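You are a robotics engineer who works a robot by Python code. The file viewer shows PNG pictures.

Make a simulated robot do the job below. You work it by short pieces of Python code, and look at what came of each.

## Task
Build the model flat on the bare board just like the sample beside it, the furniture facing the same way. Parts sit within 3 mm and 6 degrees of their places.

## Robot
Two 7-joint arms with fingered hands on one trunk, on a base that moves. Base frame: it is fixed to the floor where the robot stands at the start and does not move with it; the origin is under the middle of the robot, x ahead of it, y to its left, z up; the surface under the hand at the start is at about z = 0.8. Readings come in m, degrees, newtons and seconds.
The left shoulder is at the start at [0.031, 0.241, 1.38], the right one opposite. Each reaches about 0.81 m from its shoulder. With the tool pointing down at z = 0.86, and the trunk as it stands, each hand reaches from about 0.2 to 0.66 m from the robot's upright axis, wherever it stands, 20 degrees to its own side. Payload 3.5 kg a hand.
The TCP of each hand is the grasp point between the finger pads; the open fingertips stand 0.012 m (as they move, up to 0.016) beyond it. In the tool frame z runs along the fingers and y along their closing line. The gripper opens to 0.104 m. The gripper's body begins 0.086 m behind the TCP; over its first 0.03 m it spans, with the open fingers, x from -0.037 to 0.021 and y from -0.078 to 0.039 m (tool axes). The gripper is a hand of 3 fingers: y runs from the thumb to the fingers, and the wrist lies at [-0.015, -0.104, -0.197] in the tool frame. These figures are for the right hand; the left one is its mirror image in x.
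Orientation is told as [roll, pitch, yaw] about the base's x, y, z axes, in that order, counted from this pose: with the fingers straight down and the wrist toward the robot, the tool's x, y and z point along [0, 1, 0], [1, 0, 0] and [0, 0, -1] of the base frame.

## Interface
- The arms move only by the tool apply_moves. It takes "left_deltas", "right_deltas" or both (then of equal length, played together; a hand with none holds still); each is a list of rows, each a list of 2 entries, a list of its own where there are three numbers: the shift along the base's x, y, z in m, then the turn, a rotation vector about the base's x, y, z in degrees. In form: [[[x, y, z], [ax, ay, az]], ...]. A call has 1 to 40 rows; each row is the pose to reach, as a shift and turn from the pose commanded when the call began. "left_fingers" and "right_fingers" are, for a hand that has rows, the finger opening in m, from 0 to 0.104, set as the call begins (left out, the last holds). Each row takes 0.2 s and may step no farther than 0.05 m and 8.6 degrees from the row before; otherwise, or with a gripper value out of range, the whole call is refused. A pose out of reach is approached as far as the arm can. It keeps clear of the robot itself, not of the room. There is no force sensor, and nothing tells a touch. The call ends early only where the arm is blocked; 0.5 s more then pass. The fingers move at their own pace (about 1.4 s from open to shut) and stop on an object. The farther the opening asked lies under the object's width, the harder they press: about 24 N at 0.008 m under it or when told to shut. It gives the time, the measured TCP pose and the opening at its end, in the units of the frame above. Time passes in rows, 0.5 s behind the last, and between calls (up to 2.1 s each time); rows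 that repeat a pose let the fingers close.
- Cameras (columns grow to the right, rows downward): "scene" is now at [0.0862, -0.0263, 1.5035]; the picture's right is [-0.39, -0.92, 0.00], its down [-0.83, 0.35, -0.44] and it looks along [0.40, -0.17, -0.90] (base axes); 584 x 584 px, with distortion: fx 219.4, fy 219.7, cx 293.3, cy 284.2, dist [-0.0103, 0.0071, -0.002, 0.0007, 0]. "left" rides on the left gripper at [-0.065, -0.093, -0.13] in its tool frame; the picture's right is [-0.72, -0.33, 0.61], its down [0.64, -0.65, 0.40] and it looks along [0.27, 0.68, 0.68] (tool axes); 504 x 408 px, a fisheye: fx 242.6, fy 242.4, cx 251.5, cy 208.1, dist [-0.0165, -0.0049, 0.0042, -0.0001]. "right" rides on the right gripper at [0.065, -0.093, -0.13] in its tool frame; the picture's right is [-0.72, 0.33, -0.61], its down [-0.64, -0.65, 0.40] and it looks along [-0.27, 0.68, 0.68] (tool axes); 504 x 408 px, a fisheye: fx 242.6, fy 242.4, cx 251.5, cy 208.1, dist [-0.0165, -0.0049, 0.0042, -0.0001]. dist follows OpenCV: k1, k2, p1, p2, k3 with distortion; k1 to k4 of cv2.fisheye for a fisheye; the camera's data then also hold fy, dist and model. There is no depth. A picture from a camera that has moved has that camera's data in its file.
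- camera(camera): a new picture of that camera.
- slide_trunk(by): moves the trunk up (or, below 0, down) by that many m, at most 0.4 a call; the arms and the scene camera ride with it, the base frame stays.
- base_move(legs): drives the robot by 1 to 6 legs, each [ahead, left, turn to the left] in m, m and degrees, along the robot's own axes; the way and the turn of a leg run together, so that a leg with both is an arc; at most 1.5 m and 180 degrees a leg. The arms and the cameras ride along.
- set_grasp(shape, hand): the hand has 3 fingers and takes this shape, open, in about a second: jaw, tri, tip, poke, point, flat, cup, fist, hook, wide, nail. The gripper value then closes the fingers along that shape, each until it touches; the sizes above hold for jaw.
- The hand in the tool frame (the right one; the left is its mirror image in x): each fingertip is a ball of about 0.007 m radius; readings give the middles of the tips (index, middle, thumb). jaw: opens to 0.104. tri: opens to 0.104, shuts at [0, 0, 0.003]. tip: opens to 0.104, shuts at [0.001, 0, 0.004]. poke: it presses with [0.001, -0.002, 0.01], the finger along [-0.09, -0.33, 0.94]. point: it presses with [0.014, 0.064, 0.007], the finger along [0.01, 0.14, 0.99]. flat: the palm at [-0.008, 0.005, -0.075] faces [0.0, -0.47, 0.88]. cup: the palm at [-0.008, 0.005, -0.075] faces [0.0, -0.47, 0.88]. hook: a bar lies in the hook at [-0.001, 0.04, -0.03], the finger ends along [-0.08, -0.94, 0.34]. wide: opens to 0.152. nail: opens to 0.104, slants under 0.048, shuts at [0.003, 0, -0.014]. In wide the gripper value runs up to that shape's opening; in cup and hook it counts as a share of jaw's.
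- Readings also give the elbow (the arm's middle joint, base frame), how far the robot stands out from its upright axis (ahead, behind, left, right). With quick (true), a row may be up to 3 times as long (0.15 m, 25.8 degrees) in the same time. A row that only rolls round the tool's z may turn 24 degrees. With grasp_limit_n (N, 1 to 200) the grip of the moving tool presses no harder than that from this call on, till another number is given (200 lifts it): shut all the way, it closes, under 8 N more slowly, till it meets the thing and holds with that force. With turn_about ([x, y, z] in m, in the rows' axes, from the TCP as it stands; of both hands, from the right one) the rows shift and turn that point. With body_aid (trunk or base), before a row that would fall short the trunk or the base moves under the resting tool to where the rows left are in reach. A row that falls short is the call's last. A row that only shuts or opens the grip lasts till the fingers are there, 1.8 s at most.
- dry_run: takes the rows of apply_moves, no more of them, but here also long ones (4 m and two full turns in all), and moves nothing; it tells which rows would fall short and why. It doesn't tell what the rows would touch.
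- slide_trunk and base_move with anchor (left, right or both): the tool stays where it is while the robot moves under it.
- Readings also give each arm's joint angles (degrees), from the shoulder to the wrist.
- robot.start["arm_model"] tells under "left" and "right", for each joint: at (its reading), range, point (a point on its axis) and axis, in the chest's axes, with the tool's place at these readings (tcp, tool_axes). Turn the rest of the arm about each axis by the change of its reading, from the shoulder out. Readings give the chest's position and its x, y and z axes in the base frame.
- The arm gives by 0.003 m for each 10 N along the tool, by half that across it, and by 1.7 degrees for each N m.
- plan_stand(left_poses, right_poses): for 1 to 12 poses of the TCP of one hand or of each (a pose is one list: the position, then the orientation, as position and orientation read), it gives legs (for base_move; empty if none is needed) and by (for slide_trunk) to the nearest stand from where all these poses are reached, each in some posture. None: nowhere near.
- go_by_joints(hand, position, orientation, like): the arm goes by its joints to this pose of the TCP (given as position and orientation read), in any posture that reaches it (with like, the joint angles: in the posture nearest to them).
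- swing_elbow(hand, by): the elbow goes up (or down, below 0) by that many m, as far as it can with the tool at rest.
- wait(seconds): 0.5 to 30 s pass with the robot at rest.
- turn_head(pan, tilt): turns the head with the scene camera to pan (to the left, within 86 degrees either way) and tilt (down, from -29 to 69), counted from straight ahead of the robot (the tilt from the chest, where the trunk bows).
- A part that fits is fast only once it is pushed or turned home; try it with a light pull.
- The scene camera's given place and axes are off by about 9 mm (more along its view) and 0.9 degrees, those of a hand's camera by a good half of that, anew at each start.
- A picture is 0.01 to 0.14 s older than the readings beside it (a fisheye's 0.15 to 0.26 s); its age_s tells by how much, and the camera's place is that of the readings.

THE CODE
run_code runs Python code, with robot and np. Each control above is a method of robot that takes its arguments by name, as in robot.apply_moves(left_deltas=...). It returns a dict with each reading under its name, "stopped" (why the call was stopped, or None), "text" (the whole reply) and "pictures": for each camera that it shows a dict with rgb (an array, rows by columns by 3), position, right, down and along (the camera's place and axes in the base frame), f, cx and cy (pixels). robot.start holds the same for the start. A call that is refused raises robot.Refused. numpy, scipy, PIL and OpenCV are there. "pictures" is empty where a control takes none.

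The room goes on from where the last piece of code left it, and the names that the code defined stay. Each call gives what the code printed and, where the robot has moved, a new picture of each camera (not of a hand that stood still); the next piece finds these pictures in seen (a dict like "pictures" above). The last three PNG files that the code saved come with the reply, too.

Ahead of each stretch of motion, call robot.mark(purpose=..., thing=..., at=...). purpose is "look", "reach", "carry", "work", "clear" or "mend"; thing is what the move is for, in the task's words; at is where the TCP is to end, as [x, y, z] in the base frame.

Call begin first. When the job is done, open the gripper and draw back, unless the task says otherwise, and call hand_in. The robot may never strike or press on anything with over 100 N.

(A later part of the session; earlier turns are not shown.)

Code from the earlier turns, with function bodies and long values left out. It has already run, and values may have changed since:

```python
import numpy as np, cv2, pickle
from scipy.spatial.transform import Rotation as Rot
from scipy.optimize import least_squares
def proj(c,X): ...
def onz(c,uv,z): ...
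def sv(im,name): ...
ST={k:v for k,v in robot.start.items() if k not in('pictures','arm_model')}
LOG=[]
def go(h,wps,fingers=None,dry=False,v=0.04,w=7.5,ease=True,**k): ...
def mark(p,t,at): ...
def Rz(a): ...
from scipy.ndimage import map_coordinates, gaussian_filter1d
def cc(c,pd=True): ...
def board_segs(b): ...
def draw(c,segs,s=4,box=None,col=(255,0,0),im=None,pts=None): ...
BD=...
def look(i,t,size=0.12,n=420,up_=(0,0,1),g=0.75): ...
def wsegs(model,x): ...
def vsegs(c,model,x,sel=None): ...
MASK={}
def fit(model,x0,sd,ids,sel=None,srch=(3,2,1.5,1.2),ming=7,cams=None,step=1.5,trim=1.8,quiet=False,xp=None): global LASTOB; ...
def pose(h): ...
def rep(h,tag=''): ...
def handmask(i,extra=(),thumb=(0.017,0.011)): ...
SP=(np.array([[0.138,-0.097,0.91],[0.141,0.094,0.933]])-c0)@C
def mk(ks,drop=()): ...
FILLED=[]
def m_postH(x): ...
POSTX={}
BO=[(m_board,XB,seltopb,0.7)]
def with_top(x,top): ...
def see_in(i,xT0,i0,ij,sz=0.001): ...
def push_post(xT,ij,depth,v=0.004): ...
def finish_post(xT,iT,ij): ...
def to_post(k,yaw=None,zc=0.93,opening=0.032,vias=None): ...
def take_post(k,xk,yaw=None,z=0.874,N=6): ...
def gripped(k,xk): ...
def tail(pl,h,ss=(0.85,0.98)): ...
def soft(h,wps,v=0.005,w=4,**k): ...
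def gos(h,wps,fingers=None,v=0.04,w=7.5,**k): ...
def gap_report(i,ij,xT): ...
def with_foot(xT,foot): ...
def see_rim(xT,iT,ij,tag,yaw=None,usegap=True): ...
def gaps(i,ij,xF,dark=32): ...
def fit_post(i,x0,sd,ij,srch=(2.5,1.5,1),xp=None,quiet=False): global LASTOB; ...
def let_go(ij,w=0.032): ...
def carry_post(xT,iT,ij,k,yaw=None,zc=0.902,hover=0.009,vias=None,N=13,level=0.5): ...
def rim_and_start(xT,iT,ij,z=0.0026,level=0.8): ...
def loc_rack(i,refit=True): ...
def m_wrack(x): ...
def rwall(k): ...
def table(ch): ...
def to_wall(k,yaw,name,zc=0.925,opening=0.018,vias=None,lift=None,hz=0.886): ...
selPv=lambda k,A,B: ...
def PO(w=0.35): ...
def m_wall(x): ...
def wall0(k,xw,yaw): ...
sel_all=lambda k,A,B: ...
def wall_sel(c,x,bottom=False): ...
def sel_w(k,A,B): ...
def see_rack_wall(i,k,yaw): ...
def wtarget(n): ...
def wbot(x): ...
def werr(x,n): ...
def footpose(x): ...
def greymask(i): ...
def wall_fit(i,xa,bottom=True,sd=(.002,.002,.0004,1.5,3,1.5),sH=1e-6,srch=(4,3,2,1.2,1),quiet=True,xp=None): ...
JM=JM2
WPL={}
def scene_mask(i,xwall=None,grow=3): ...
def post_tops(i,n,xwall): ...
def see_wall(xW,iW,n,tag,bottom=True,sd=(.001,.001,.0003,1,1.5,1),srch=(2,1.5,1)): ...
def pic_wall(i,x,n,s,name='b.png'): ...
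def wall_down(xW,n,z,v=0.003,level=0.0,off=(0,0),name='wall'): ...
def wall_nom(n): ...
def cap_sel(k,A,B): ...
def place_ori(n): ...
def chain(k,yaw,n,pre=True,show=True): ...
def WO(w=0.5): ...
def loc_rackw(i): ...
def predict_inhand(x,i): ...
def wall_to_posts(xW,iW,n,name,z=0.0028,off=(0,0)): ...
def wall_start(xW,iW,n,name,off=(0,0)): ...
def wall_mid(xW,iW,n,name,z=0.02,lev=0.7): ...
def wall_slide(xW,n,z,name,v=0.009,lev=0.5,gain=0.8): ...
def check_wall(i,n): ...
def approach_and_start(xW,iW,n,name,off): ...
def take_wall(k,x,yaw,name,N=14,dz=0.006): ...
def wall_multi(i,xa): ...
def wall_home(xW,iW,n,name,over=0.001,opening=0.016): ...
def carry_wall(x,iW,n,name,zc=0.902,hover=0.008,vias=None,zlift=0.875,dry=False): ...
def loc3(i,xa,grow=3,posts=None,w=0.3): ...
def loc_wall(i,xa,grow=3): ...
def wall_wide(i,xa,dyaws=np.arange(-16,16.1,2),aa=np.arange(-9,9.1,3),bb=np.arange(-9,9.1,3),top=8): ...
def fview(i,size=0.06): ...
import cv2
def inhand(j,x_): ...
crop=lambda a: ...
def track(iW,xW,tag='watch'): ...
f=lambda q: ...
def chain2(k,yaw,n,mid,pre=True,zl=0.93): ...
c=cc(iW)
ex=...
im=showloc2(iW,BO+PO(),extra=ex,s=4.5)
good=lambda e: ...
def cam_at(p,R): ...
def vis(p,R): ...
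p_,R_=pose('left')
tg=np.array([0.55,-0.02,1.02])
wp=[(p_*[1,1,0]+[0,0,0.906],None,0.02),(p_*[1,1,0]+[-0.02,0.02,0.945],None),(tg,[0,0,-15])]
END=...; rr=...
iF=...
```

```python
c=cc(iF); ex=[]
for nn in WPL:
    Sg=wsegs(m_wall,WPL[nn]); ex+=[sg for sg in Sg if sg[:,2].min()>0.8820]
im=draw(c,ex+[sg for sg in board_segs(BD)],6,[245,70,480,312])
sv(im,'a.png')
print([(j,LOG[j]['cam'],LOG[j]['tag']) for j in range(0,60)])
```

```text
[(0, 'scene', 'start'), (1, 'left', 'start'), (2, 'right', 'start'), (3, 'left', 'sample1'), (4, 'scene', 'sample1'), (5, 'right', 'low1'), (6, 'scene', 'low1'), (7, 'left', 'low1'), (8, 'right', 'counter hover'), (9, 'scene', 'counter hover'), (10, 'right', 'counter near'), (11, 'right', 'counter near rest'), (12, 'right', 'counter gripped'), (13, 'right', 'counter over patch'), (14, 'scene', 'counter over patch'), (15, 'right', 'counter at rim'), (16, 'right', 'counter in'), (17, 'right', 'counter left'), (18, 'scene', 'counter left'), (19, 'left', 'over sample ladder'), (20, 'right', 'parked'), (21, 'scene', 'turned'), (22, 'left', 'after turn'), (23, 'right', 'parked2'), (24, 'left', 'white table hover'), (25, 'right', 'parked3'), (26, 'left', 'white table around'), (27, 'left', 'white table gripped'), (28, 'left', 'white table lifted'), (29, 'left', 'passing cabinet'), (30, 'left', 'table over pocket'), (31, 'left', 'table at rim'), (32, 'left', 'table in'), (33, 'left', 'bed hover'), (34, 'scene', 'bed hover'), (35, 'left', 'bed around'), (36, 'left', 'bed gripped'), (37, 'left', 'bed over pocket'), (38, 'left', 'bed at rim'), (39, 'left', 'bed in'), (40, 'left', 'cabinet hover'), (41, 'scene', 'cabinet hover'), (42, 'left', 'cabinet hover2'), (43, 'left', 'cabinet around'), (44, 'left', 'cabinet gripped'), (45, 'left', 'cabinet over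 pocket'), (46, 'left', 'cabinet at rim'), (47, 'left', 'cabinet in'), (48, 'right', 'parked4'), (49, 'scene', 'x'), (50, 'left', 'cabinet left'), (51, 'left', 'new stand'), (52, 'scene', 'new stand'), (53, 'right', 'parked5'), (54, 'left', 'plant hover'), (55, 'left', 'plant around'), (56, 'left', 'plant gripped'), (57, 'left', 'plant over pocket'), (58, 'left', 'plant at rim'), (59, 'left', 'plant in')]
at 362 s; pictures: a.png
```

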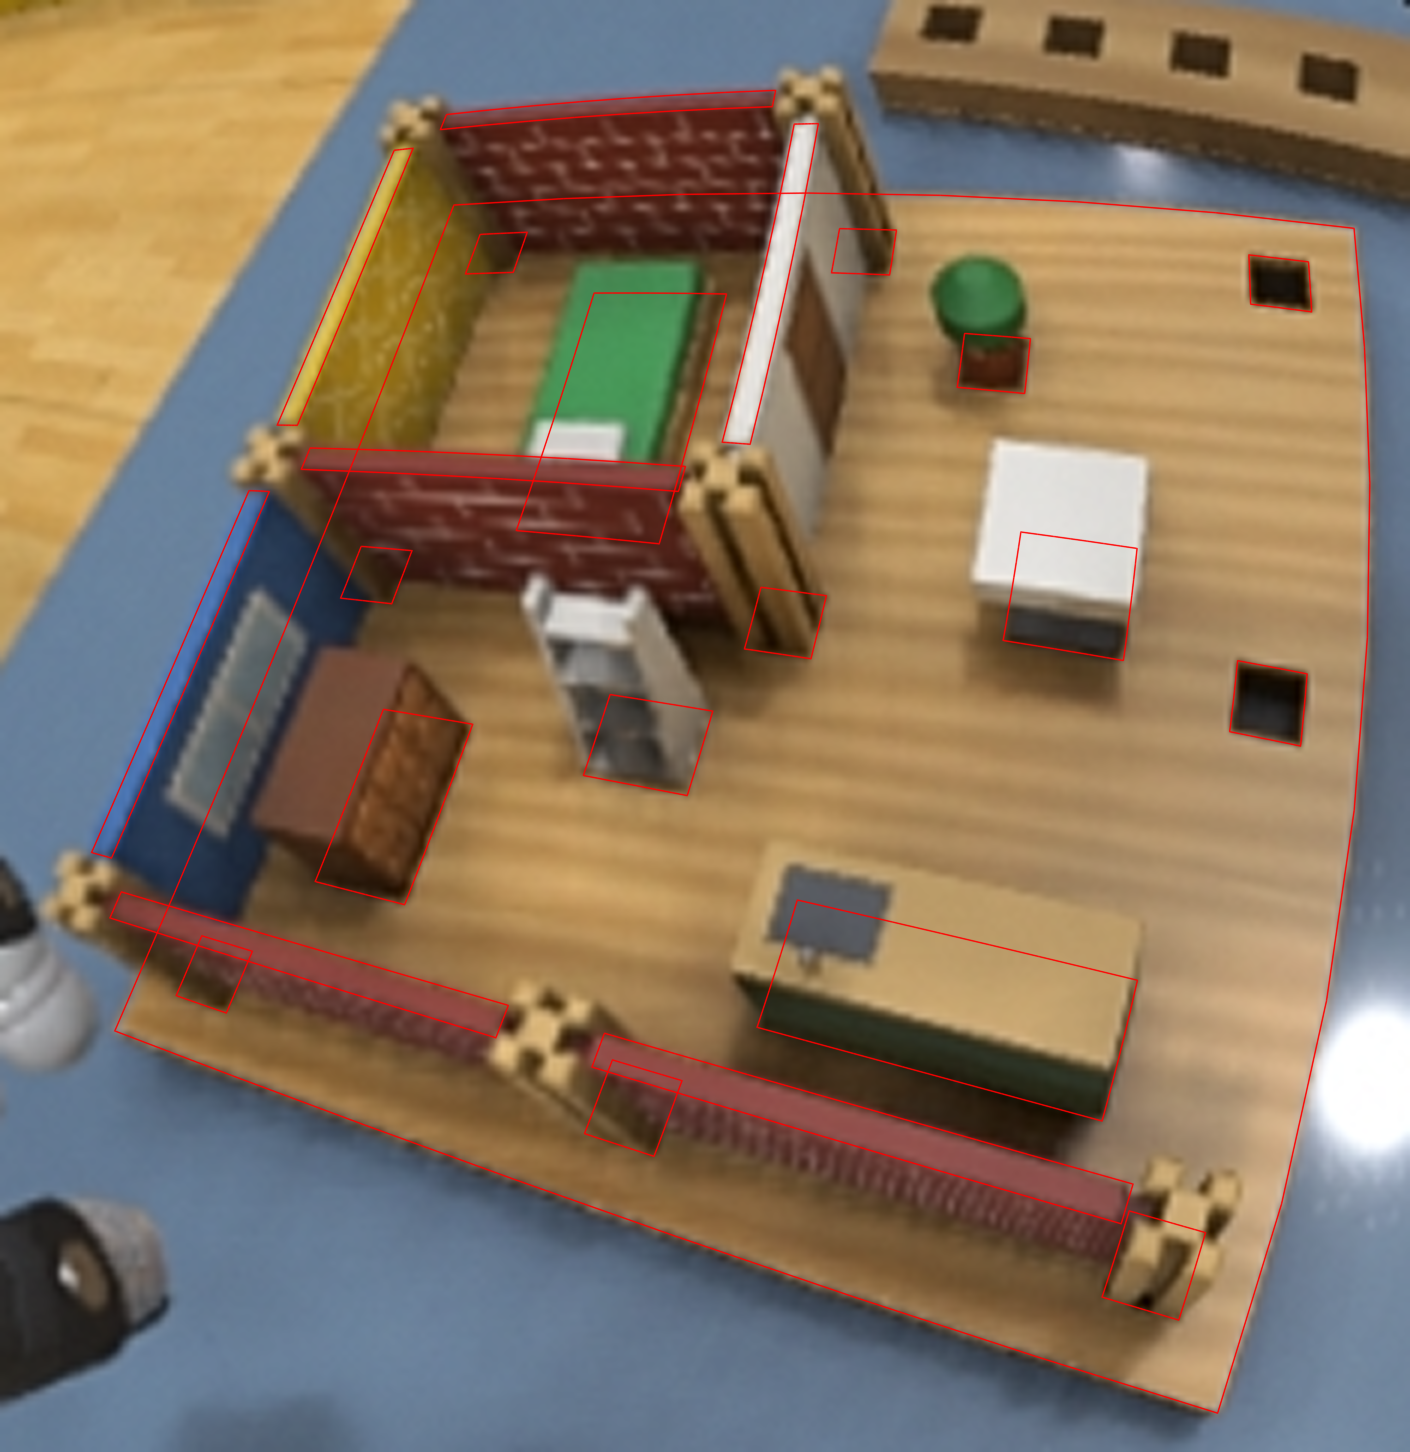

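```python
handmask(iF,thumb=(0.015,0.009))
for nn in sorted(WPL):
    x0=wall_nom(nn); Sg=wsegs(m_wall,x0); s=mk({k_ for k_,sg in enumerate(Sg) if sg[:,2].min()>0.8820})
    x=fit(m_wall,x0,[.0005,.0003,.003,.2,.2,.2]+[1e-6]*6,[iF],sel=s,srch=(1.2,1),trim=2,step=1,ming=5,quiet=True)
    print(nn,'top off (along, across, up)',(Rz(-x0[3])@(x[:3]-x0[:3])*1000).round(1),len(LASTOB[iF]))
c=cc(0); 
sv(np.hstack([cv2.resize(LOG[j]['rgb'],None,fx=1.9,fy=1.9,interpolation=cv2.INTER_CUBIC) for j in (3,19)]),'b.png')
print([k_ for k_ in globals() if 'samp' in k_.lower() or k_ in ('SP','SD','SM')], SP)
```

```text
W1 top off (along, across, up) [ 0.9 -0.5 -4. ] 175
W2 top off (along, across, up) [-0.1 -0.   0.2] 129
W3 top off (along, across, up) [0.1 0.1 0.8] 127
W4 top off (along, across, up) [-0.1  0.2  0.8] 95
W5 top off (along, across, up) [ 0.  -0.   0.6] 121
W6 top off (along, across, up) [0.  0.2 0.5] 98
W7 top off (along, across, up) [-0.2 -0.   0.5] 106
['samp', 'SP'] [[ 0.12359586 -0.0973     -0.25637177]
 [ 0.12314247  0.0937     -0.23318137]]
at 362 s; pictures: b.png
```

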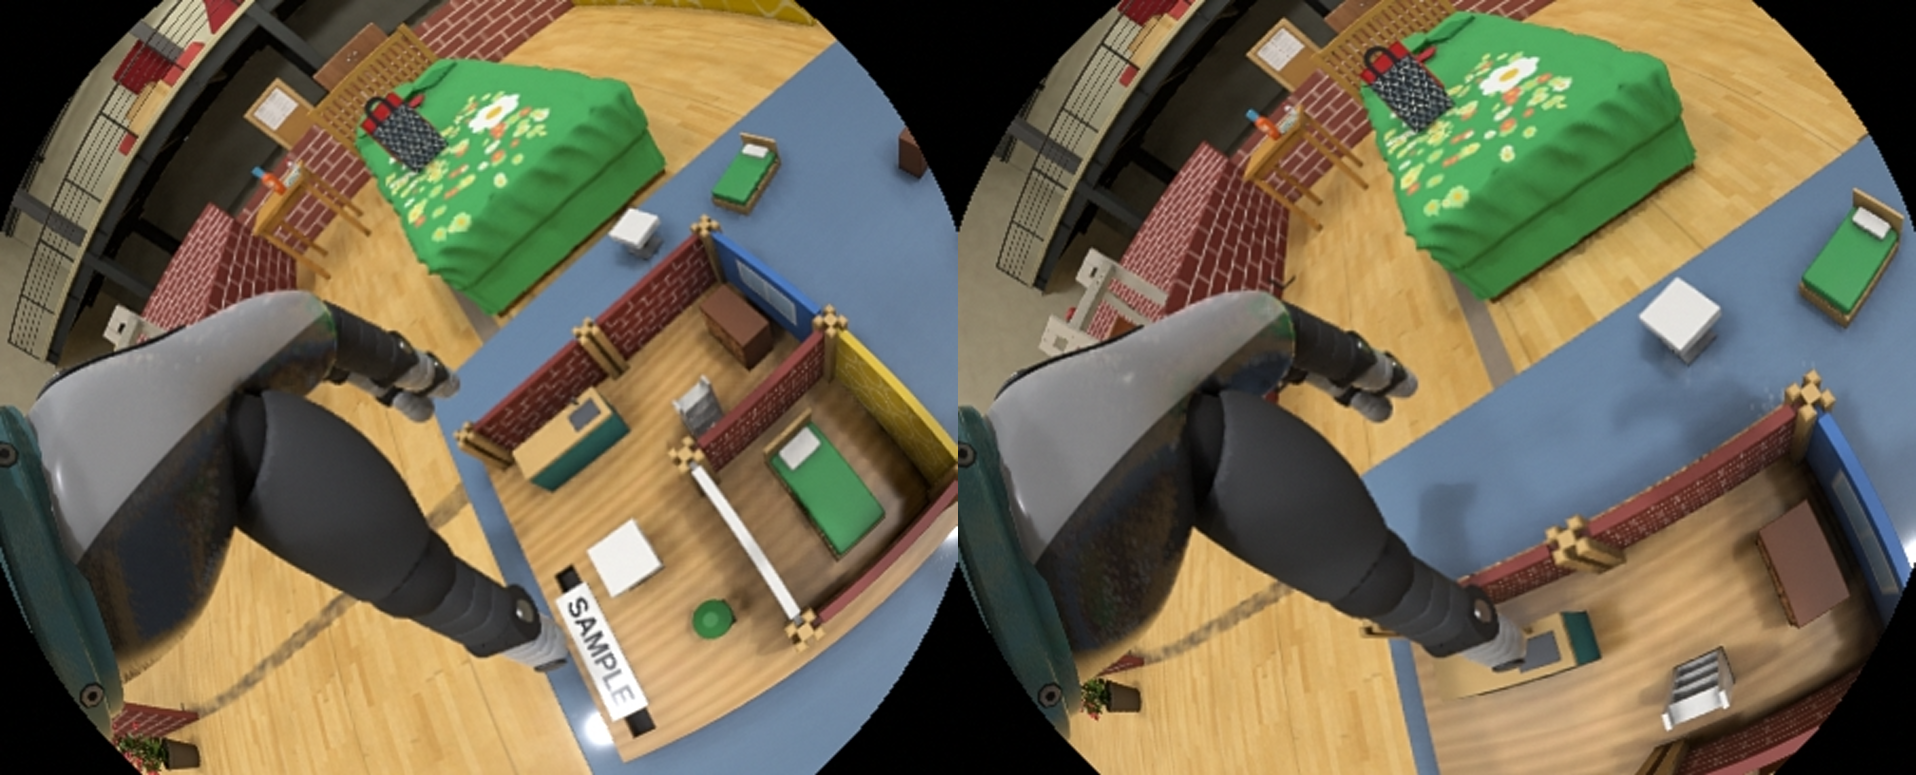

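```python
wp=[(END,[0,0,-25])]
rr=go('left',wp,dry=True,w=8.2,v=0.03); print(rr['text'][:200])
if rr['text'].startswith('every'):
    mark('clear','model flat',END); gos('left',wp,w=8.2,v=0.025,fingers=0.104,grasp_limit_n=200)
    iE=rep('left','drawn back'); print(ST['left_finger_gap'],ST['right_finger_gap'],ST['right_position'])
    loc3(iE,None,posts=FILLED,w=0.15); MASK[iE]=np.zeros_like(JM)
    for nn in ('W1','W2'):
        x0=wall_nom(nn); Sg=wsegs(m_wall,x0); s=mk({k_ for k_,sg in enumerate(Sg) if sg[:,2].min()>0.8820})
        x=fit(m_wall,x0,[.0005,.0003,.003,.2,.2,.2]+[1e-6]*6,[iE],sel=s,srch=(1.2,1),trim=2,step=1,ming=5,quiet=True)
        print(nn,'top off (along, across, up)',(Rz(-x0[3])@(x[:3]-x0[:3])*1000).round(1),len(LASTOB[iE]))
    sv(look(iE,BD[:3]+[0,0,0.02],0.46,1200,up_=(0.01,0,1))['rgb'],'a.png')
```

```text
DRY: every row is in reach
every row is in reach
left fingertips at the last pose, as now bent (base frame): [[0.473, 0.07, 0.997], [0.479, 0.086, 0.998], [0.445, 0.09, 0.998]]
["left joints allow a turn about the tool's z of: [360.0, -170.0]"]
pic 206 drawn back tcp [0.4608 0.0818 1.0019] [ -0.15   0.2  -25.02] read [0.4609, 0.0838, 1.0026] [-0.2, 0.2, -25.0] gap 0.0953 elbow [0.2002, 0.0642, 1.4054] q [44.3, 140.4, -96.3, 115.4, 5.1, 25.9, 79.8] t 364.4
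0.0953 0.1032 [0.4523, -0.7901, 1.0202]
loc2 206 n 23 212 med 0.20 out 50 tcp [0.4609 0.0795 1.0016] [ -0.03   0.19 -25.03] vs given [ 0.1 -2.3 -0.3] [ 0.12 -0.01 -0.01]
W1 top off (along, across, up) [ 0.3 -0.1  1.9] 148
W2 top off (along, across, up) [-0.  -0.1  2.4] 105
at 365 s; pictures: scene, left, a.png
```

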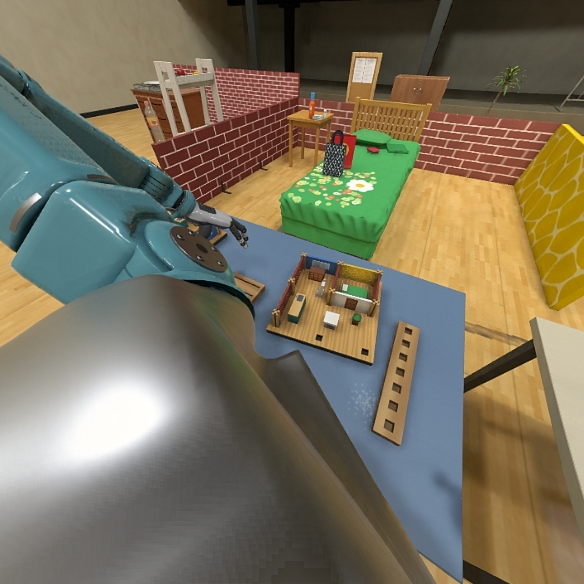

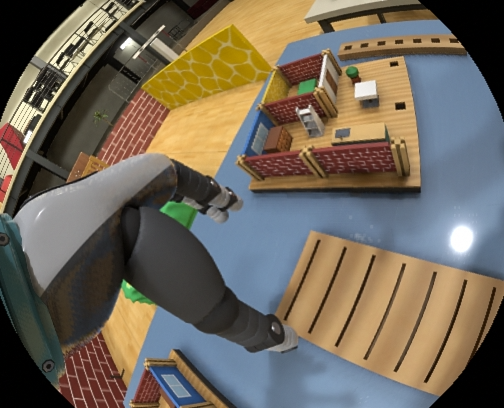

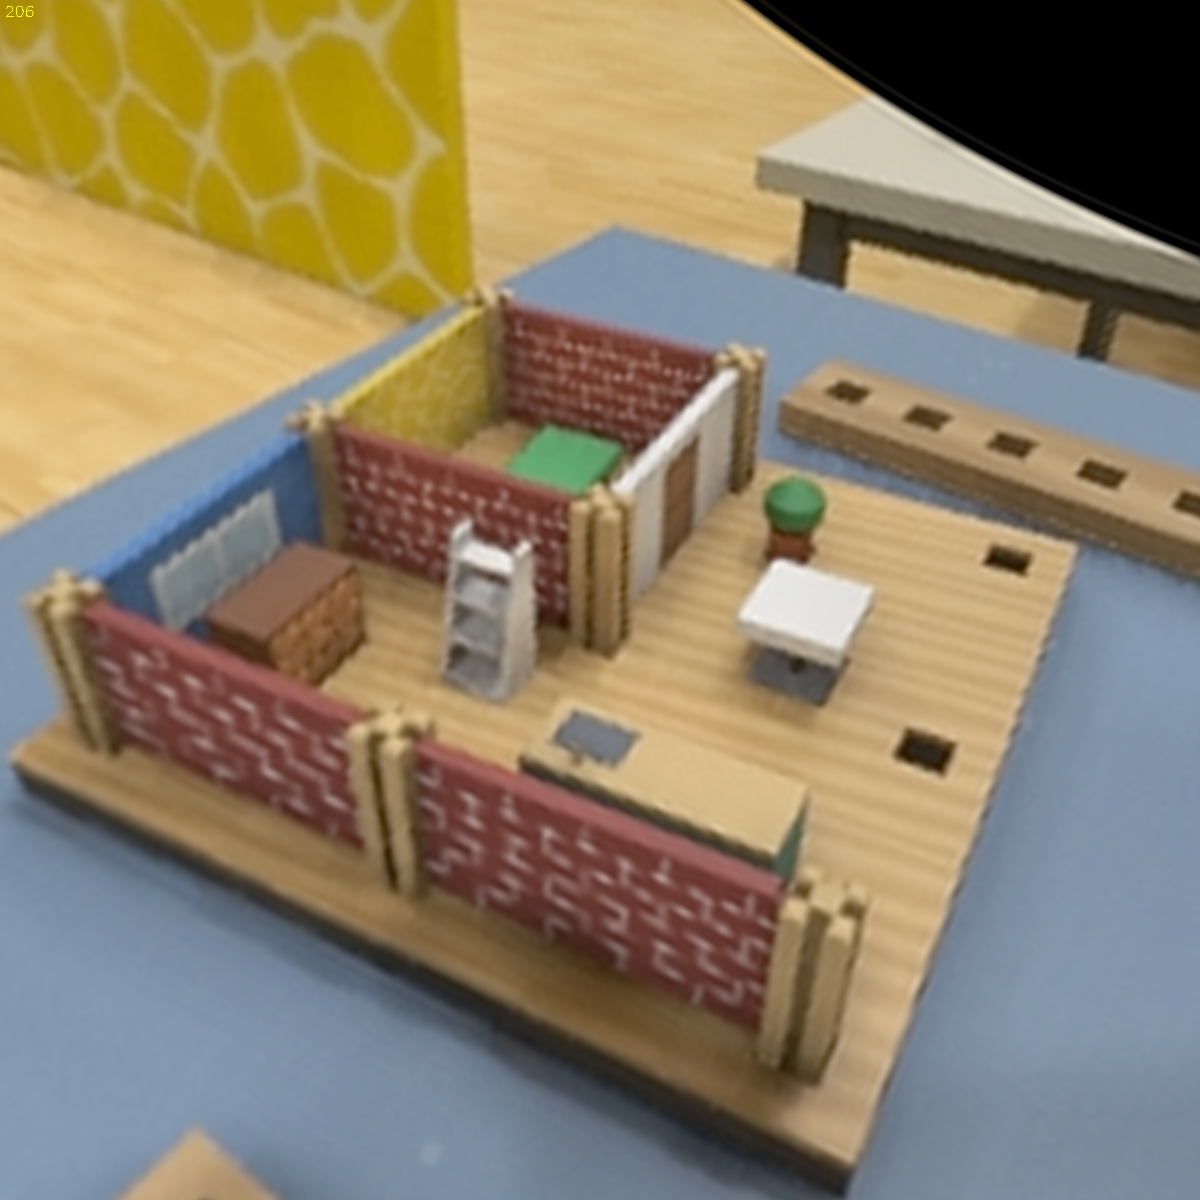

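```python
for nn in sorted(WPL):
    x0=wall_nom(nn); Sg=wsegs(m_wall,x0); s=mk({k_ for k_,sg in enumerate(Sg) if sg[:,2].min()>0.8820})
    x=fit(m_wall,x0,[.0005,.0003,.003,.2,.2,.2]+[1e-6]*6,[iE],sel=s,srch=(1.2,1),trim=2,step=1,ming=5,quiet=True)
    x2=fit(m_wall,x0,[.001,.001,.003,.2,.2,.2]+[1e-6]*6,[iE,iF],sel=s,srch=(1.2,1),trim=2,step=1,ming=5,quiet=True)
    print(nn,'far view',(Rz(-x0[3])@(x[:3]-x0[:3])*1000).round(1),'both views',(Rz(-x0[3])@(x2[:3]-x0[:3])*1000).round(1))
c=cc(iE); ex=[]
for nn in ('W1','W2'):
    Sg=wsegs(m_wall,WPL[nn]); ex+=[sg for sg in Sg if sg[:,2].min()>0.8820]
    loc_=(Sg-BD[:3])@Rz(BD[3]); ex+=[sg for sg,l in zip(Sg,loc_) if sg[:,2].max()<0.822 and l[:,1].min()>0.131]
bx=[230,125,430,205]
im=draw(c,ex+[sg for sg in board_segs(BD)][-4:]+[sg for sg in board_segs(BD)][8:12]+[sg for sg in board_segs(BD)][20:24]+[sg for sg in board_segs(BD)][32:36],8,bx)
im0=draw(c,[],8,bx)
sv(np.vstack([im0,im]),'a.png')
```

```text
W1 far view [ 0.3 -0.1  1.9] both views [0.7 0.6 2.9]
W2 far view [-0.  -0.1  2.4] both views [-1.6  0.5  3.1]
W3 far view [-0.   0.1  0.1] both views [-0.4 -1.4 -0.9]
W4 far view [ 0.   0.  -0.2] both views [-0.7 -1.8 -1.4]
W5 far view [-0.1 -0.   1. ] both views [-0.4  0.4  1.3]
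W6 far view [ 0.   0.3 -0.2] both views [-1.  -0.6 -1.4]
W7 far view [-0.   0.  -1.4] both views [-0.7  0.4  0.9]
at 365 s; pictures: a.png
```

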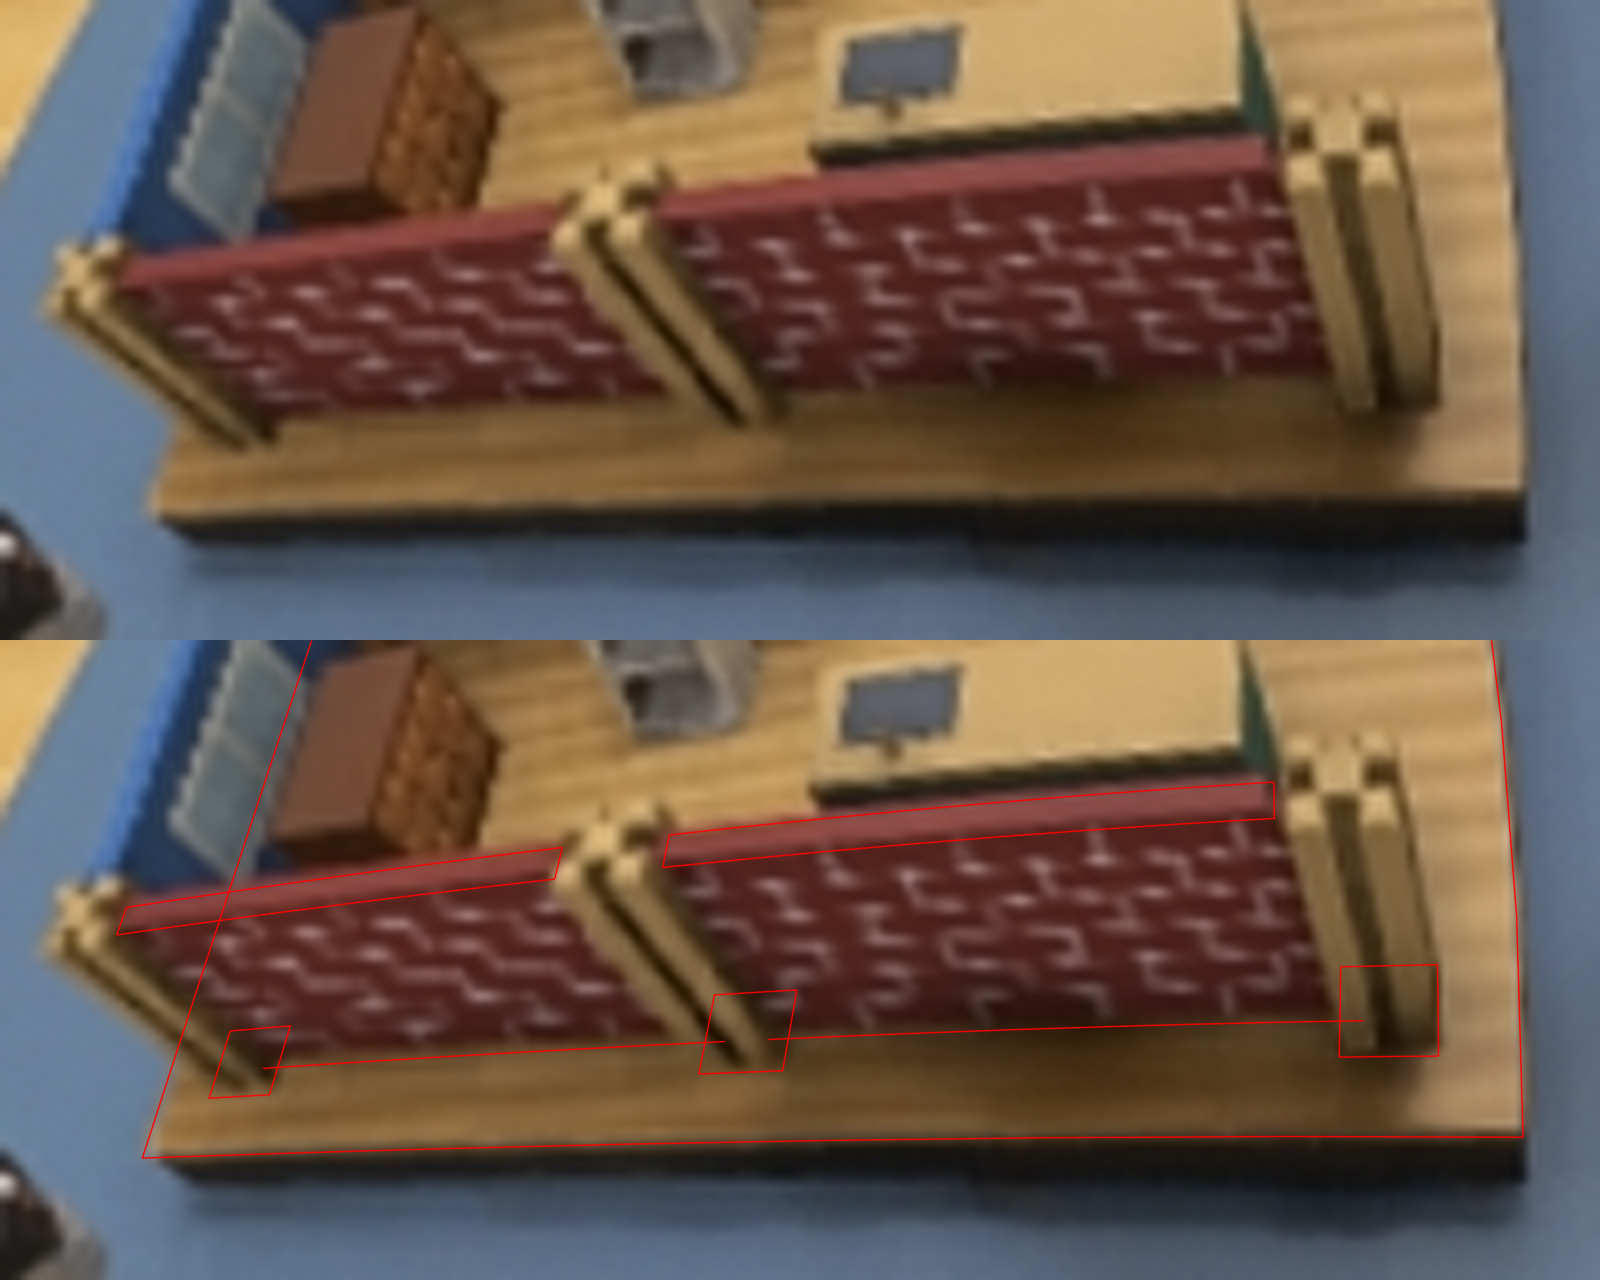

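```python
c=cc(iE); Rb=Rz(BD[3]); W=lambda a,b,z=0:BD[:3]+Rb@np.array([a,b,z])
img=LOG[iE]['rgb'].astype(float)
def prof(a,b0,z0,db,dz,ts):
    P=np.array([[W(aa,b0+db*t_,z0+dz*t_) for t_ in ts] for aa in a]).reshape(-1,3); uv=proj(c,P)
    return np.stack([map_coordinates(img[:,:,ch],[uv[:,1],uv[:,0]],order=3) for ch in range(3)],1).reshape(len(a),len(ts),3).mean(0)
ts=np.arange(-0.006,0.0061,0.0001)
for nm,a in (('W1',np.linspace(-0.11,-0.025,40)),('W2',np.linspace(0.03,0.105,40))):
    f_=prof(a,0.132,0,0,1,ts)[:,1]; e_=prof(a,0.155,0,0,1,ts)[:,1]
    cen=lambda g:(lambda j:(ts[j-12:j+13]*np.abs(g[j-12:j+13])).sum()/np.abs(g[j-12:j+13]).sum())(12+np.argmax(np.abs(g[12:-13])))
    zf=cen(np.gradient(f_)); ze=cen(np.gradient(e_))
    print(nm,'foot line %.2f mm, board edge %.2f mm -> gap %.2f mm'%(zf*1000,ze*1000,(zf-ze)*1000))
```

```text
W1 foot line 2.29 mm, board edge -0.50 mm -> gap 2.79 mm
W2 foot line 3.40 mm, board edge 0.80 mm -> gap 2.60 mm
at 365 s; pictures: none, as the robot has not moved
```

```python
def footgap(j,rngs,lin=True):
    c=cc(j); img=LOG[j]['rgb'].astype(float)/255; img=img**2.2 if lin else img
    ts=np.arange(-0.008,0.0081,0.0001)
    def prof(a,b0,z0=0):
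        P=np.array([[W(aa,b0,z0+t_) for t_ in ts] for aa in a]).reshape(-1,3); uv=proj(c,P)
        return map_coordinates(img[:,:,1],[uv[:,1],uv[:,0]],order=3,mode='nearest').reshape(len(a),len(ts)).mean(0)
    def cen(g,sgn):
        g=np.clip(sgn*np.gradient(g),0,None); j_=25+np.argmax(g[25:-26]); w=np.clip(g[j_-25:j_+26]-0.3*g[j_],0,None); return (ts[j_-25:j_+26]*w).sum()/w.sum()
    for nm,a in rngs:
        zf=cen(prof(a,0.132),-1); ze=cen(prof(a,0.155),1); d=(c['position']-W(a.mean(),0.132))@Rb
        px=np.linalg.norm(np.diff(proj(c,np.array([W(a.mean(),0.132,0),W(a.mean(),0.132,0.001)])),axis=0))
        print(j,nm,'elev %.0f deg, px/mm %.2f: foot %.2f edge %.2f gap %.2f mm'%(np.degrees(np.arctan2(d[2],d[1])),px,zf*1000,ze*1000,(zf-ze)*1000))
RN=(('W1',np.linspace(-0.11,-0.025,40)),('W2',np.linspace(0.03,0.105,40)))
for j in (194,195,196,206): footgap(j,RN)
footgap(193,(('W1',np.linspace(-0.11,-0.08,30)),('W2',np.linspace(0.03,0.105,40))))
for j in (183,189,190): footgap(j,(('W2',np.linspace(0.03,0.105,40)),))
sv(np.vstack([np.hstack([look(j,W(a,0.13,0.03),0.17,600,up_=(0,0,1))['rgb'] for a in (0.065,-0.065)]) for j in (195,196)]),'a.png')
```

```text
194 W1 elev 51 deg, px/mm 0.61: foot -0.28 edge -2.11 gap 1.83 mm
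194 W2 elev 51 deg, px/mm 0.50: foot -0.45 edge -1.92 gap 1.47 mm
195 W1 elev 47 deg, px/mm 0.67: foot 0.66 edge -1.02 gap 1.68 mm
195 W2 elev 47 deg, px/mm 0.52: foot 1.55 edge -0.68 gap 2.22 mm
196 W1 elev 48 deg, px/mm 0.67: foot -0.23 edge -2.62 gap 2.39 mm
196 W2 elev 48 deg, px/mm 0.52: foot -0.81 edge -2.76 gap 1.95 mm
206 W1 elev 59 deg, px/mm 0.38: foot 1.48 edge 0.70 gap 0.79 mm
206 W2 elev 59 deg, px/mm 0.40: foot 1.65 edge 1.68 gap -0.03 mm
193 W1 elev 63 deg, px/mm 0.59: foot -5.50 edge 1.09 gap -6.59 mm
193 W2 elev 63 deg, px/mm 0.71: foot 2.57 edge 1.02 gap 1.55 mm
183 W2 elev 70 deg, px/mm 0.52: foot 2.67 edge 0.58 gap 2.09 mm
189 W2 elev 70 deg, px/mm 0.52: foot 2.10 edge 0.62 gap 1.49 mm
190 W2 elev 69 deg, px/mm 0.55: foot 2.26 edge 0.61 gap 1.65 mm
at 365 s; pictures: a.png
```

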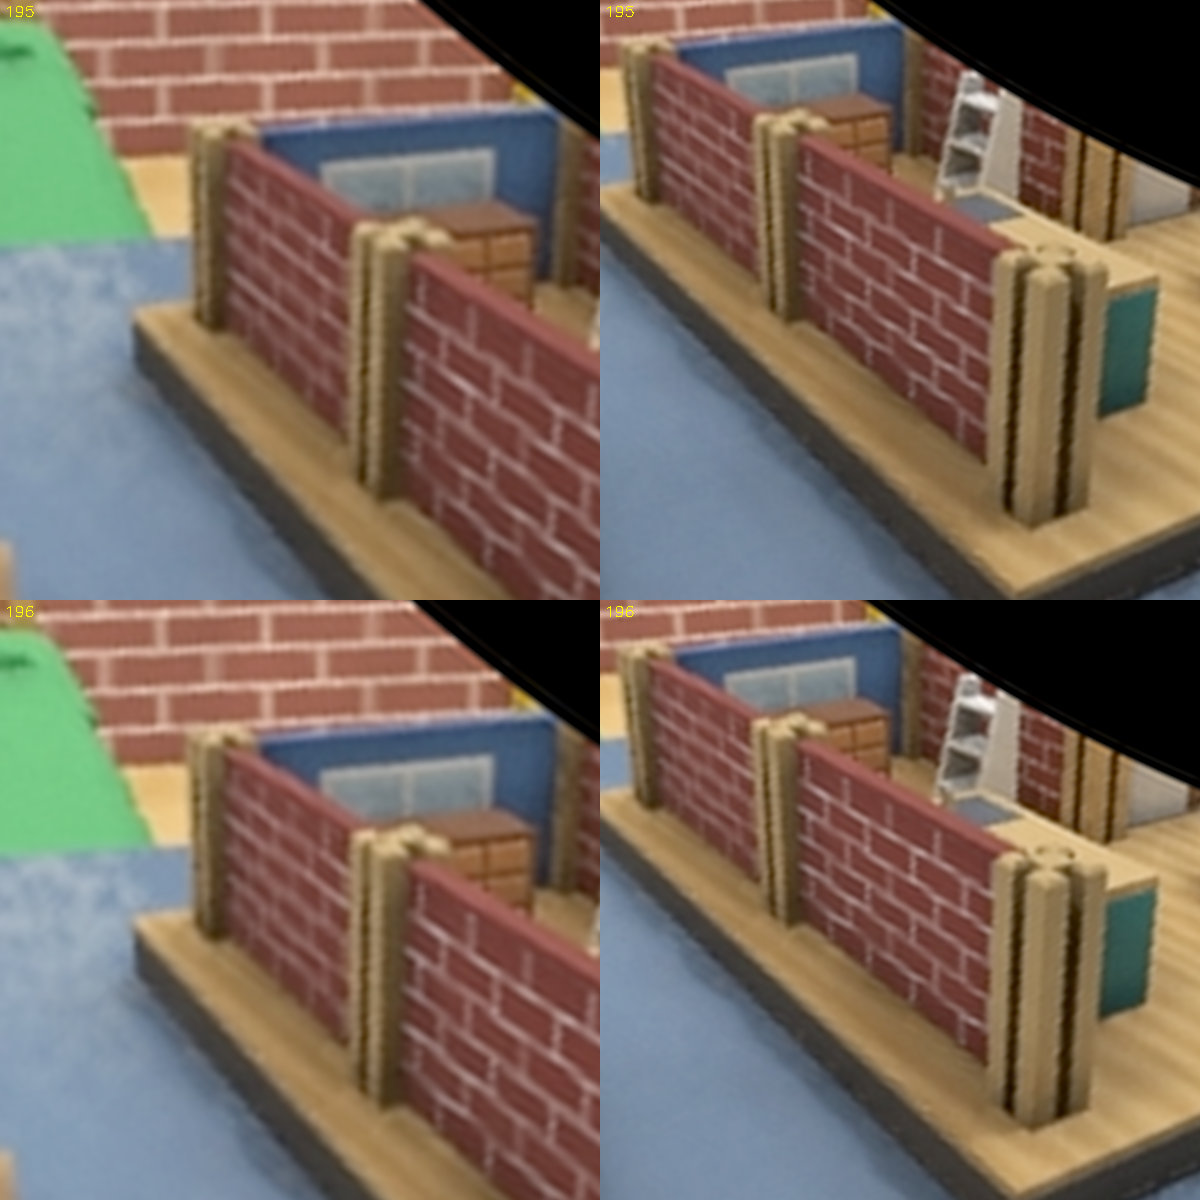

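```python
c3=cc(3)
a_=np.array(onz(c3,np.array([452,430])/1.9,BD[2])).ravel(); b_=np.array(onz(c3,np.array([622,762])/1.9,BD[2])).ravel()
print(a_,b_,np.linalg.norm(a_-b_))
ey=(a_-b_)/np.linalg.norm(a_-b_); ex_=np.array([ey[1],-ey[0],0]); cS=(a_+b_)/2+ex_*0.155; yS=np.degrees(np.arctan2(ex_[1],ex_[0])); print(cS,yS)
cand=[]
for j in range(len(LOG)):
    if LOG[j]['cam']=='scene': continue
    c=cc(j); P=cS+np.array([[a,b,0.03] for a in(-.13,0,.13) for b in (-.13,0,.13)])@Rz(yS).T
    if ((P-c['position'])@c['along']).min()<0.03: continue
    uv=proj(c,P); ok=(uv[:,0]>150)&(uv[:,0]<500)&(uv[:,1]>5)&(uv[:,1]<403)
    if ok.sum()>=4: cand.append((j,LOG[j]['tag'],int(ok.sum()),round(float(np.linalg.norm(c['position']-cS)),2),round(float(c['position'][2]),2)))
print(cand)
```

```text
[0.65453023 0.70292599 0.82078697] [0.30490347 0.62729181 0.82078697] 0.35771413858711654
[0.51248966 0.51361322 0.82078697] -77.79339369048415
[(1, 'start', 7, 0.74, 1.26), (3, 'sample1', 9, 0.36, 1.15), (7, 'low1', 9, 0.36, 1.15), (8, 'counter hover', 9, 0.83, 1.03), (10, 'counter near', 9, 0.79, 1.0), (11, 'counter near rest', 9, 0.79, 1.0), (12, 'counter gripped', 9, 0.78, 0.96), (19, 'over sample ladder', 5, 0.28, 1.08), (22, 'after turn', 5, 0.28, 1.08), (33, 'bed hover', 5, 0.45, 0.99), (40, 'cabinet hover', 6, 0.54, 0.99), (42, 'cabinet hover2', 6, 0.54, 0.99), (43, 'cabinet around', 6, 0.53, 0.96), (44, 'cabinet gripped', 6, 0.53, 0.96)]
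at 365 s; pictures: none, as the robot has not moved
```

```python
e1=np.array(onz(c3,np.array([497,520])/1.9,BD[2])).ravel(); ey=(e1-b_)/np.linalg.norm(e1-b_); ex_=np.array([ey[1],-ey[0],0]); cS=b_+ey*0.155+ex_*0.155; yS=np.degrees(np.arctan2(ex_[1],ex_[0])); print(cS,yS)
xS=BO[0][1].copy(); xS[:3]=cS; xS[3]=yS
MASK[3]=np.zeros_like(JM)
def samp_segs(xS):
    T=lambda P:(np.array(P)-BD[:3])@Rz(BD[3])@Rz(xS[3]).T+xS[:3]
    out=[T(sg) for sg in board_segs(BD)]
    for nn in WPL: out+=[T(sg) for sg in wsegs(m_wall,WPL[nn]) if sg[:,2].min()>0.8820]
    for q in POSTX: out+=[T(sg) for sg in wsegs(m_postH,POSTX[q]) if sg[:,2].min()>0.8850]
    return out
sv(draw(c3,samp_segs(xS),5,[225,100,504,408]),'a.png')
```

```text
[0.48870478 0.50784694 0.82078697] -78.01817386550633
at 365 s; pictures: a.png
```

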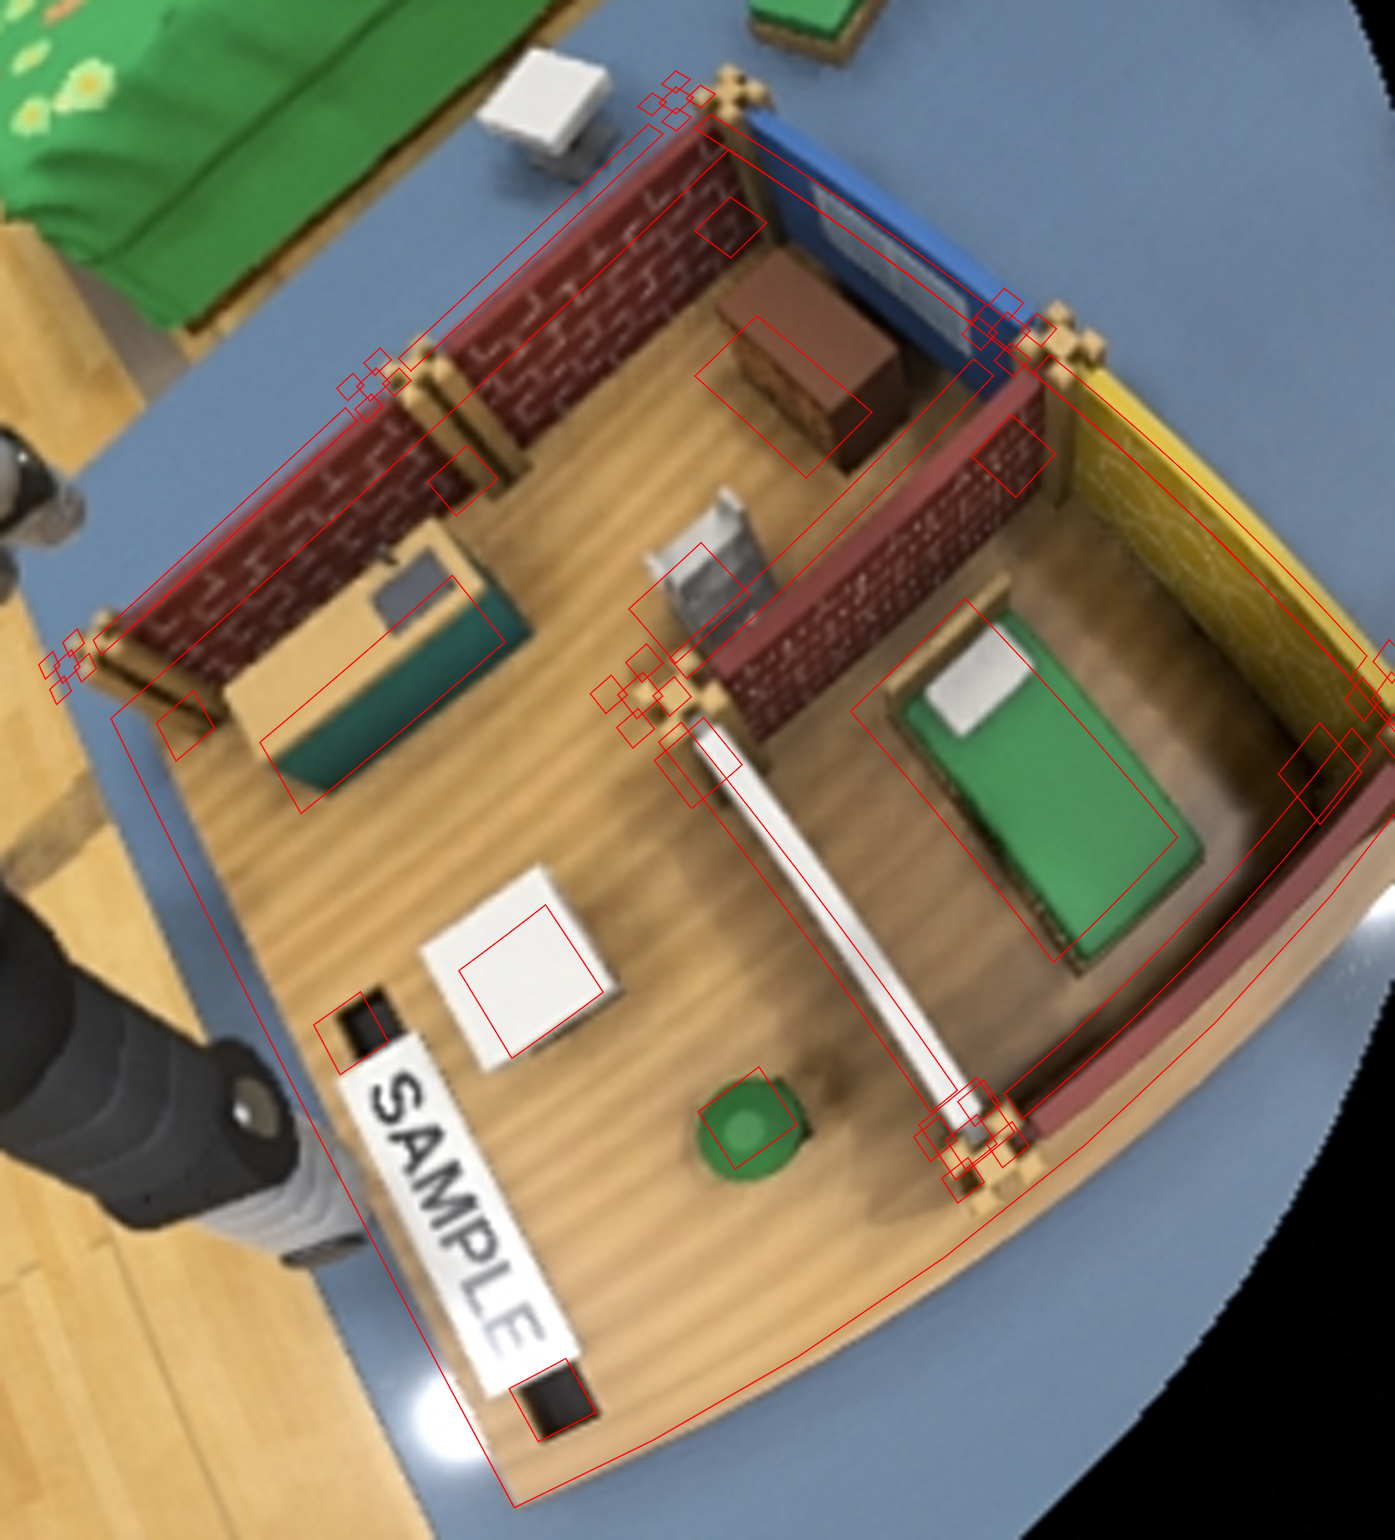

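```python
G=[((-155,-155),(516,1507)),((-130,-130),(557,1402)),((-130,0),(370,1025)),((9,121),(530,467)),((-9,121),(500,497)),((-23,72.4),(533,632)),((-108.4,72.4),(327,795)),((80.5,43.5),(848,473)),((42.5,-110.6),(1080,975))]
Tp=[((0,130),(412,377)),((130,130),(732,95)),((130,0),(1058,343)),((0,0),(678,695)),((0,-130),(1000,1155))]
def Tw(v,P): return (np.array(P)@Rot.from_rotvec(np.r_[v[4:6],0]).as_matrix().T@Rz(v[3]).T)+v[:3]
def rs(v):
    P=[np.r_[np.array(a)/1000,0] for a,_ in G]+[np.r_[np.array(a)/1000,v[6]] for a,_ in Tp]
    uv=np.array([b for _,b in G+Tp])/5+[225,100]-0.5
    return np.r_[(proj(c3,Tw(v,P))-uv).ravel(),v[4:6]/0.005]
r=least_squares(rs,np.r_[cS,yS,0,0,0.065],x_scale=[1e-3]*3+[1,1e-3,1e-3,1e-3]); v=r.x; print(v,np.abs(r.fun).max(),np.sqrt(np.linalg.inv(r.jac.T@r.jac)[6,6])*0.5)
Lc=lambda P:(np.array(P)-BD[:3])@Rz(BD[3])
out=[Tw(v,Lc(sg)) for sg in board_segs(BD)]
for nn in WPL: out+=[Tw(v,Lc(sg)) for sg in wsegs(m_wall,WPL[nn]) if sg[:,2].min()>0.8820]
for q in POSTX: out+=[Tw(v,Lc(sg)) for sg in wsegs(m_postH,POSTX[q]) if sg[:,2].min()>0.8850]
sv(draw(c3,out,5,[225,100,504,408]),'a.png')
```

```text
[  0.48402144   0.49938346   0.82220281 -80.20891179  -0.00138434   0.0002676    0.06177422] 1.7446942085249475 0.0008763051435626873
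at 365 s; pictures: a.png
```

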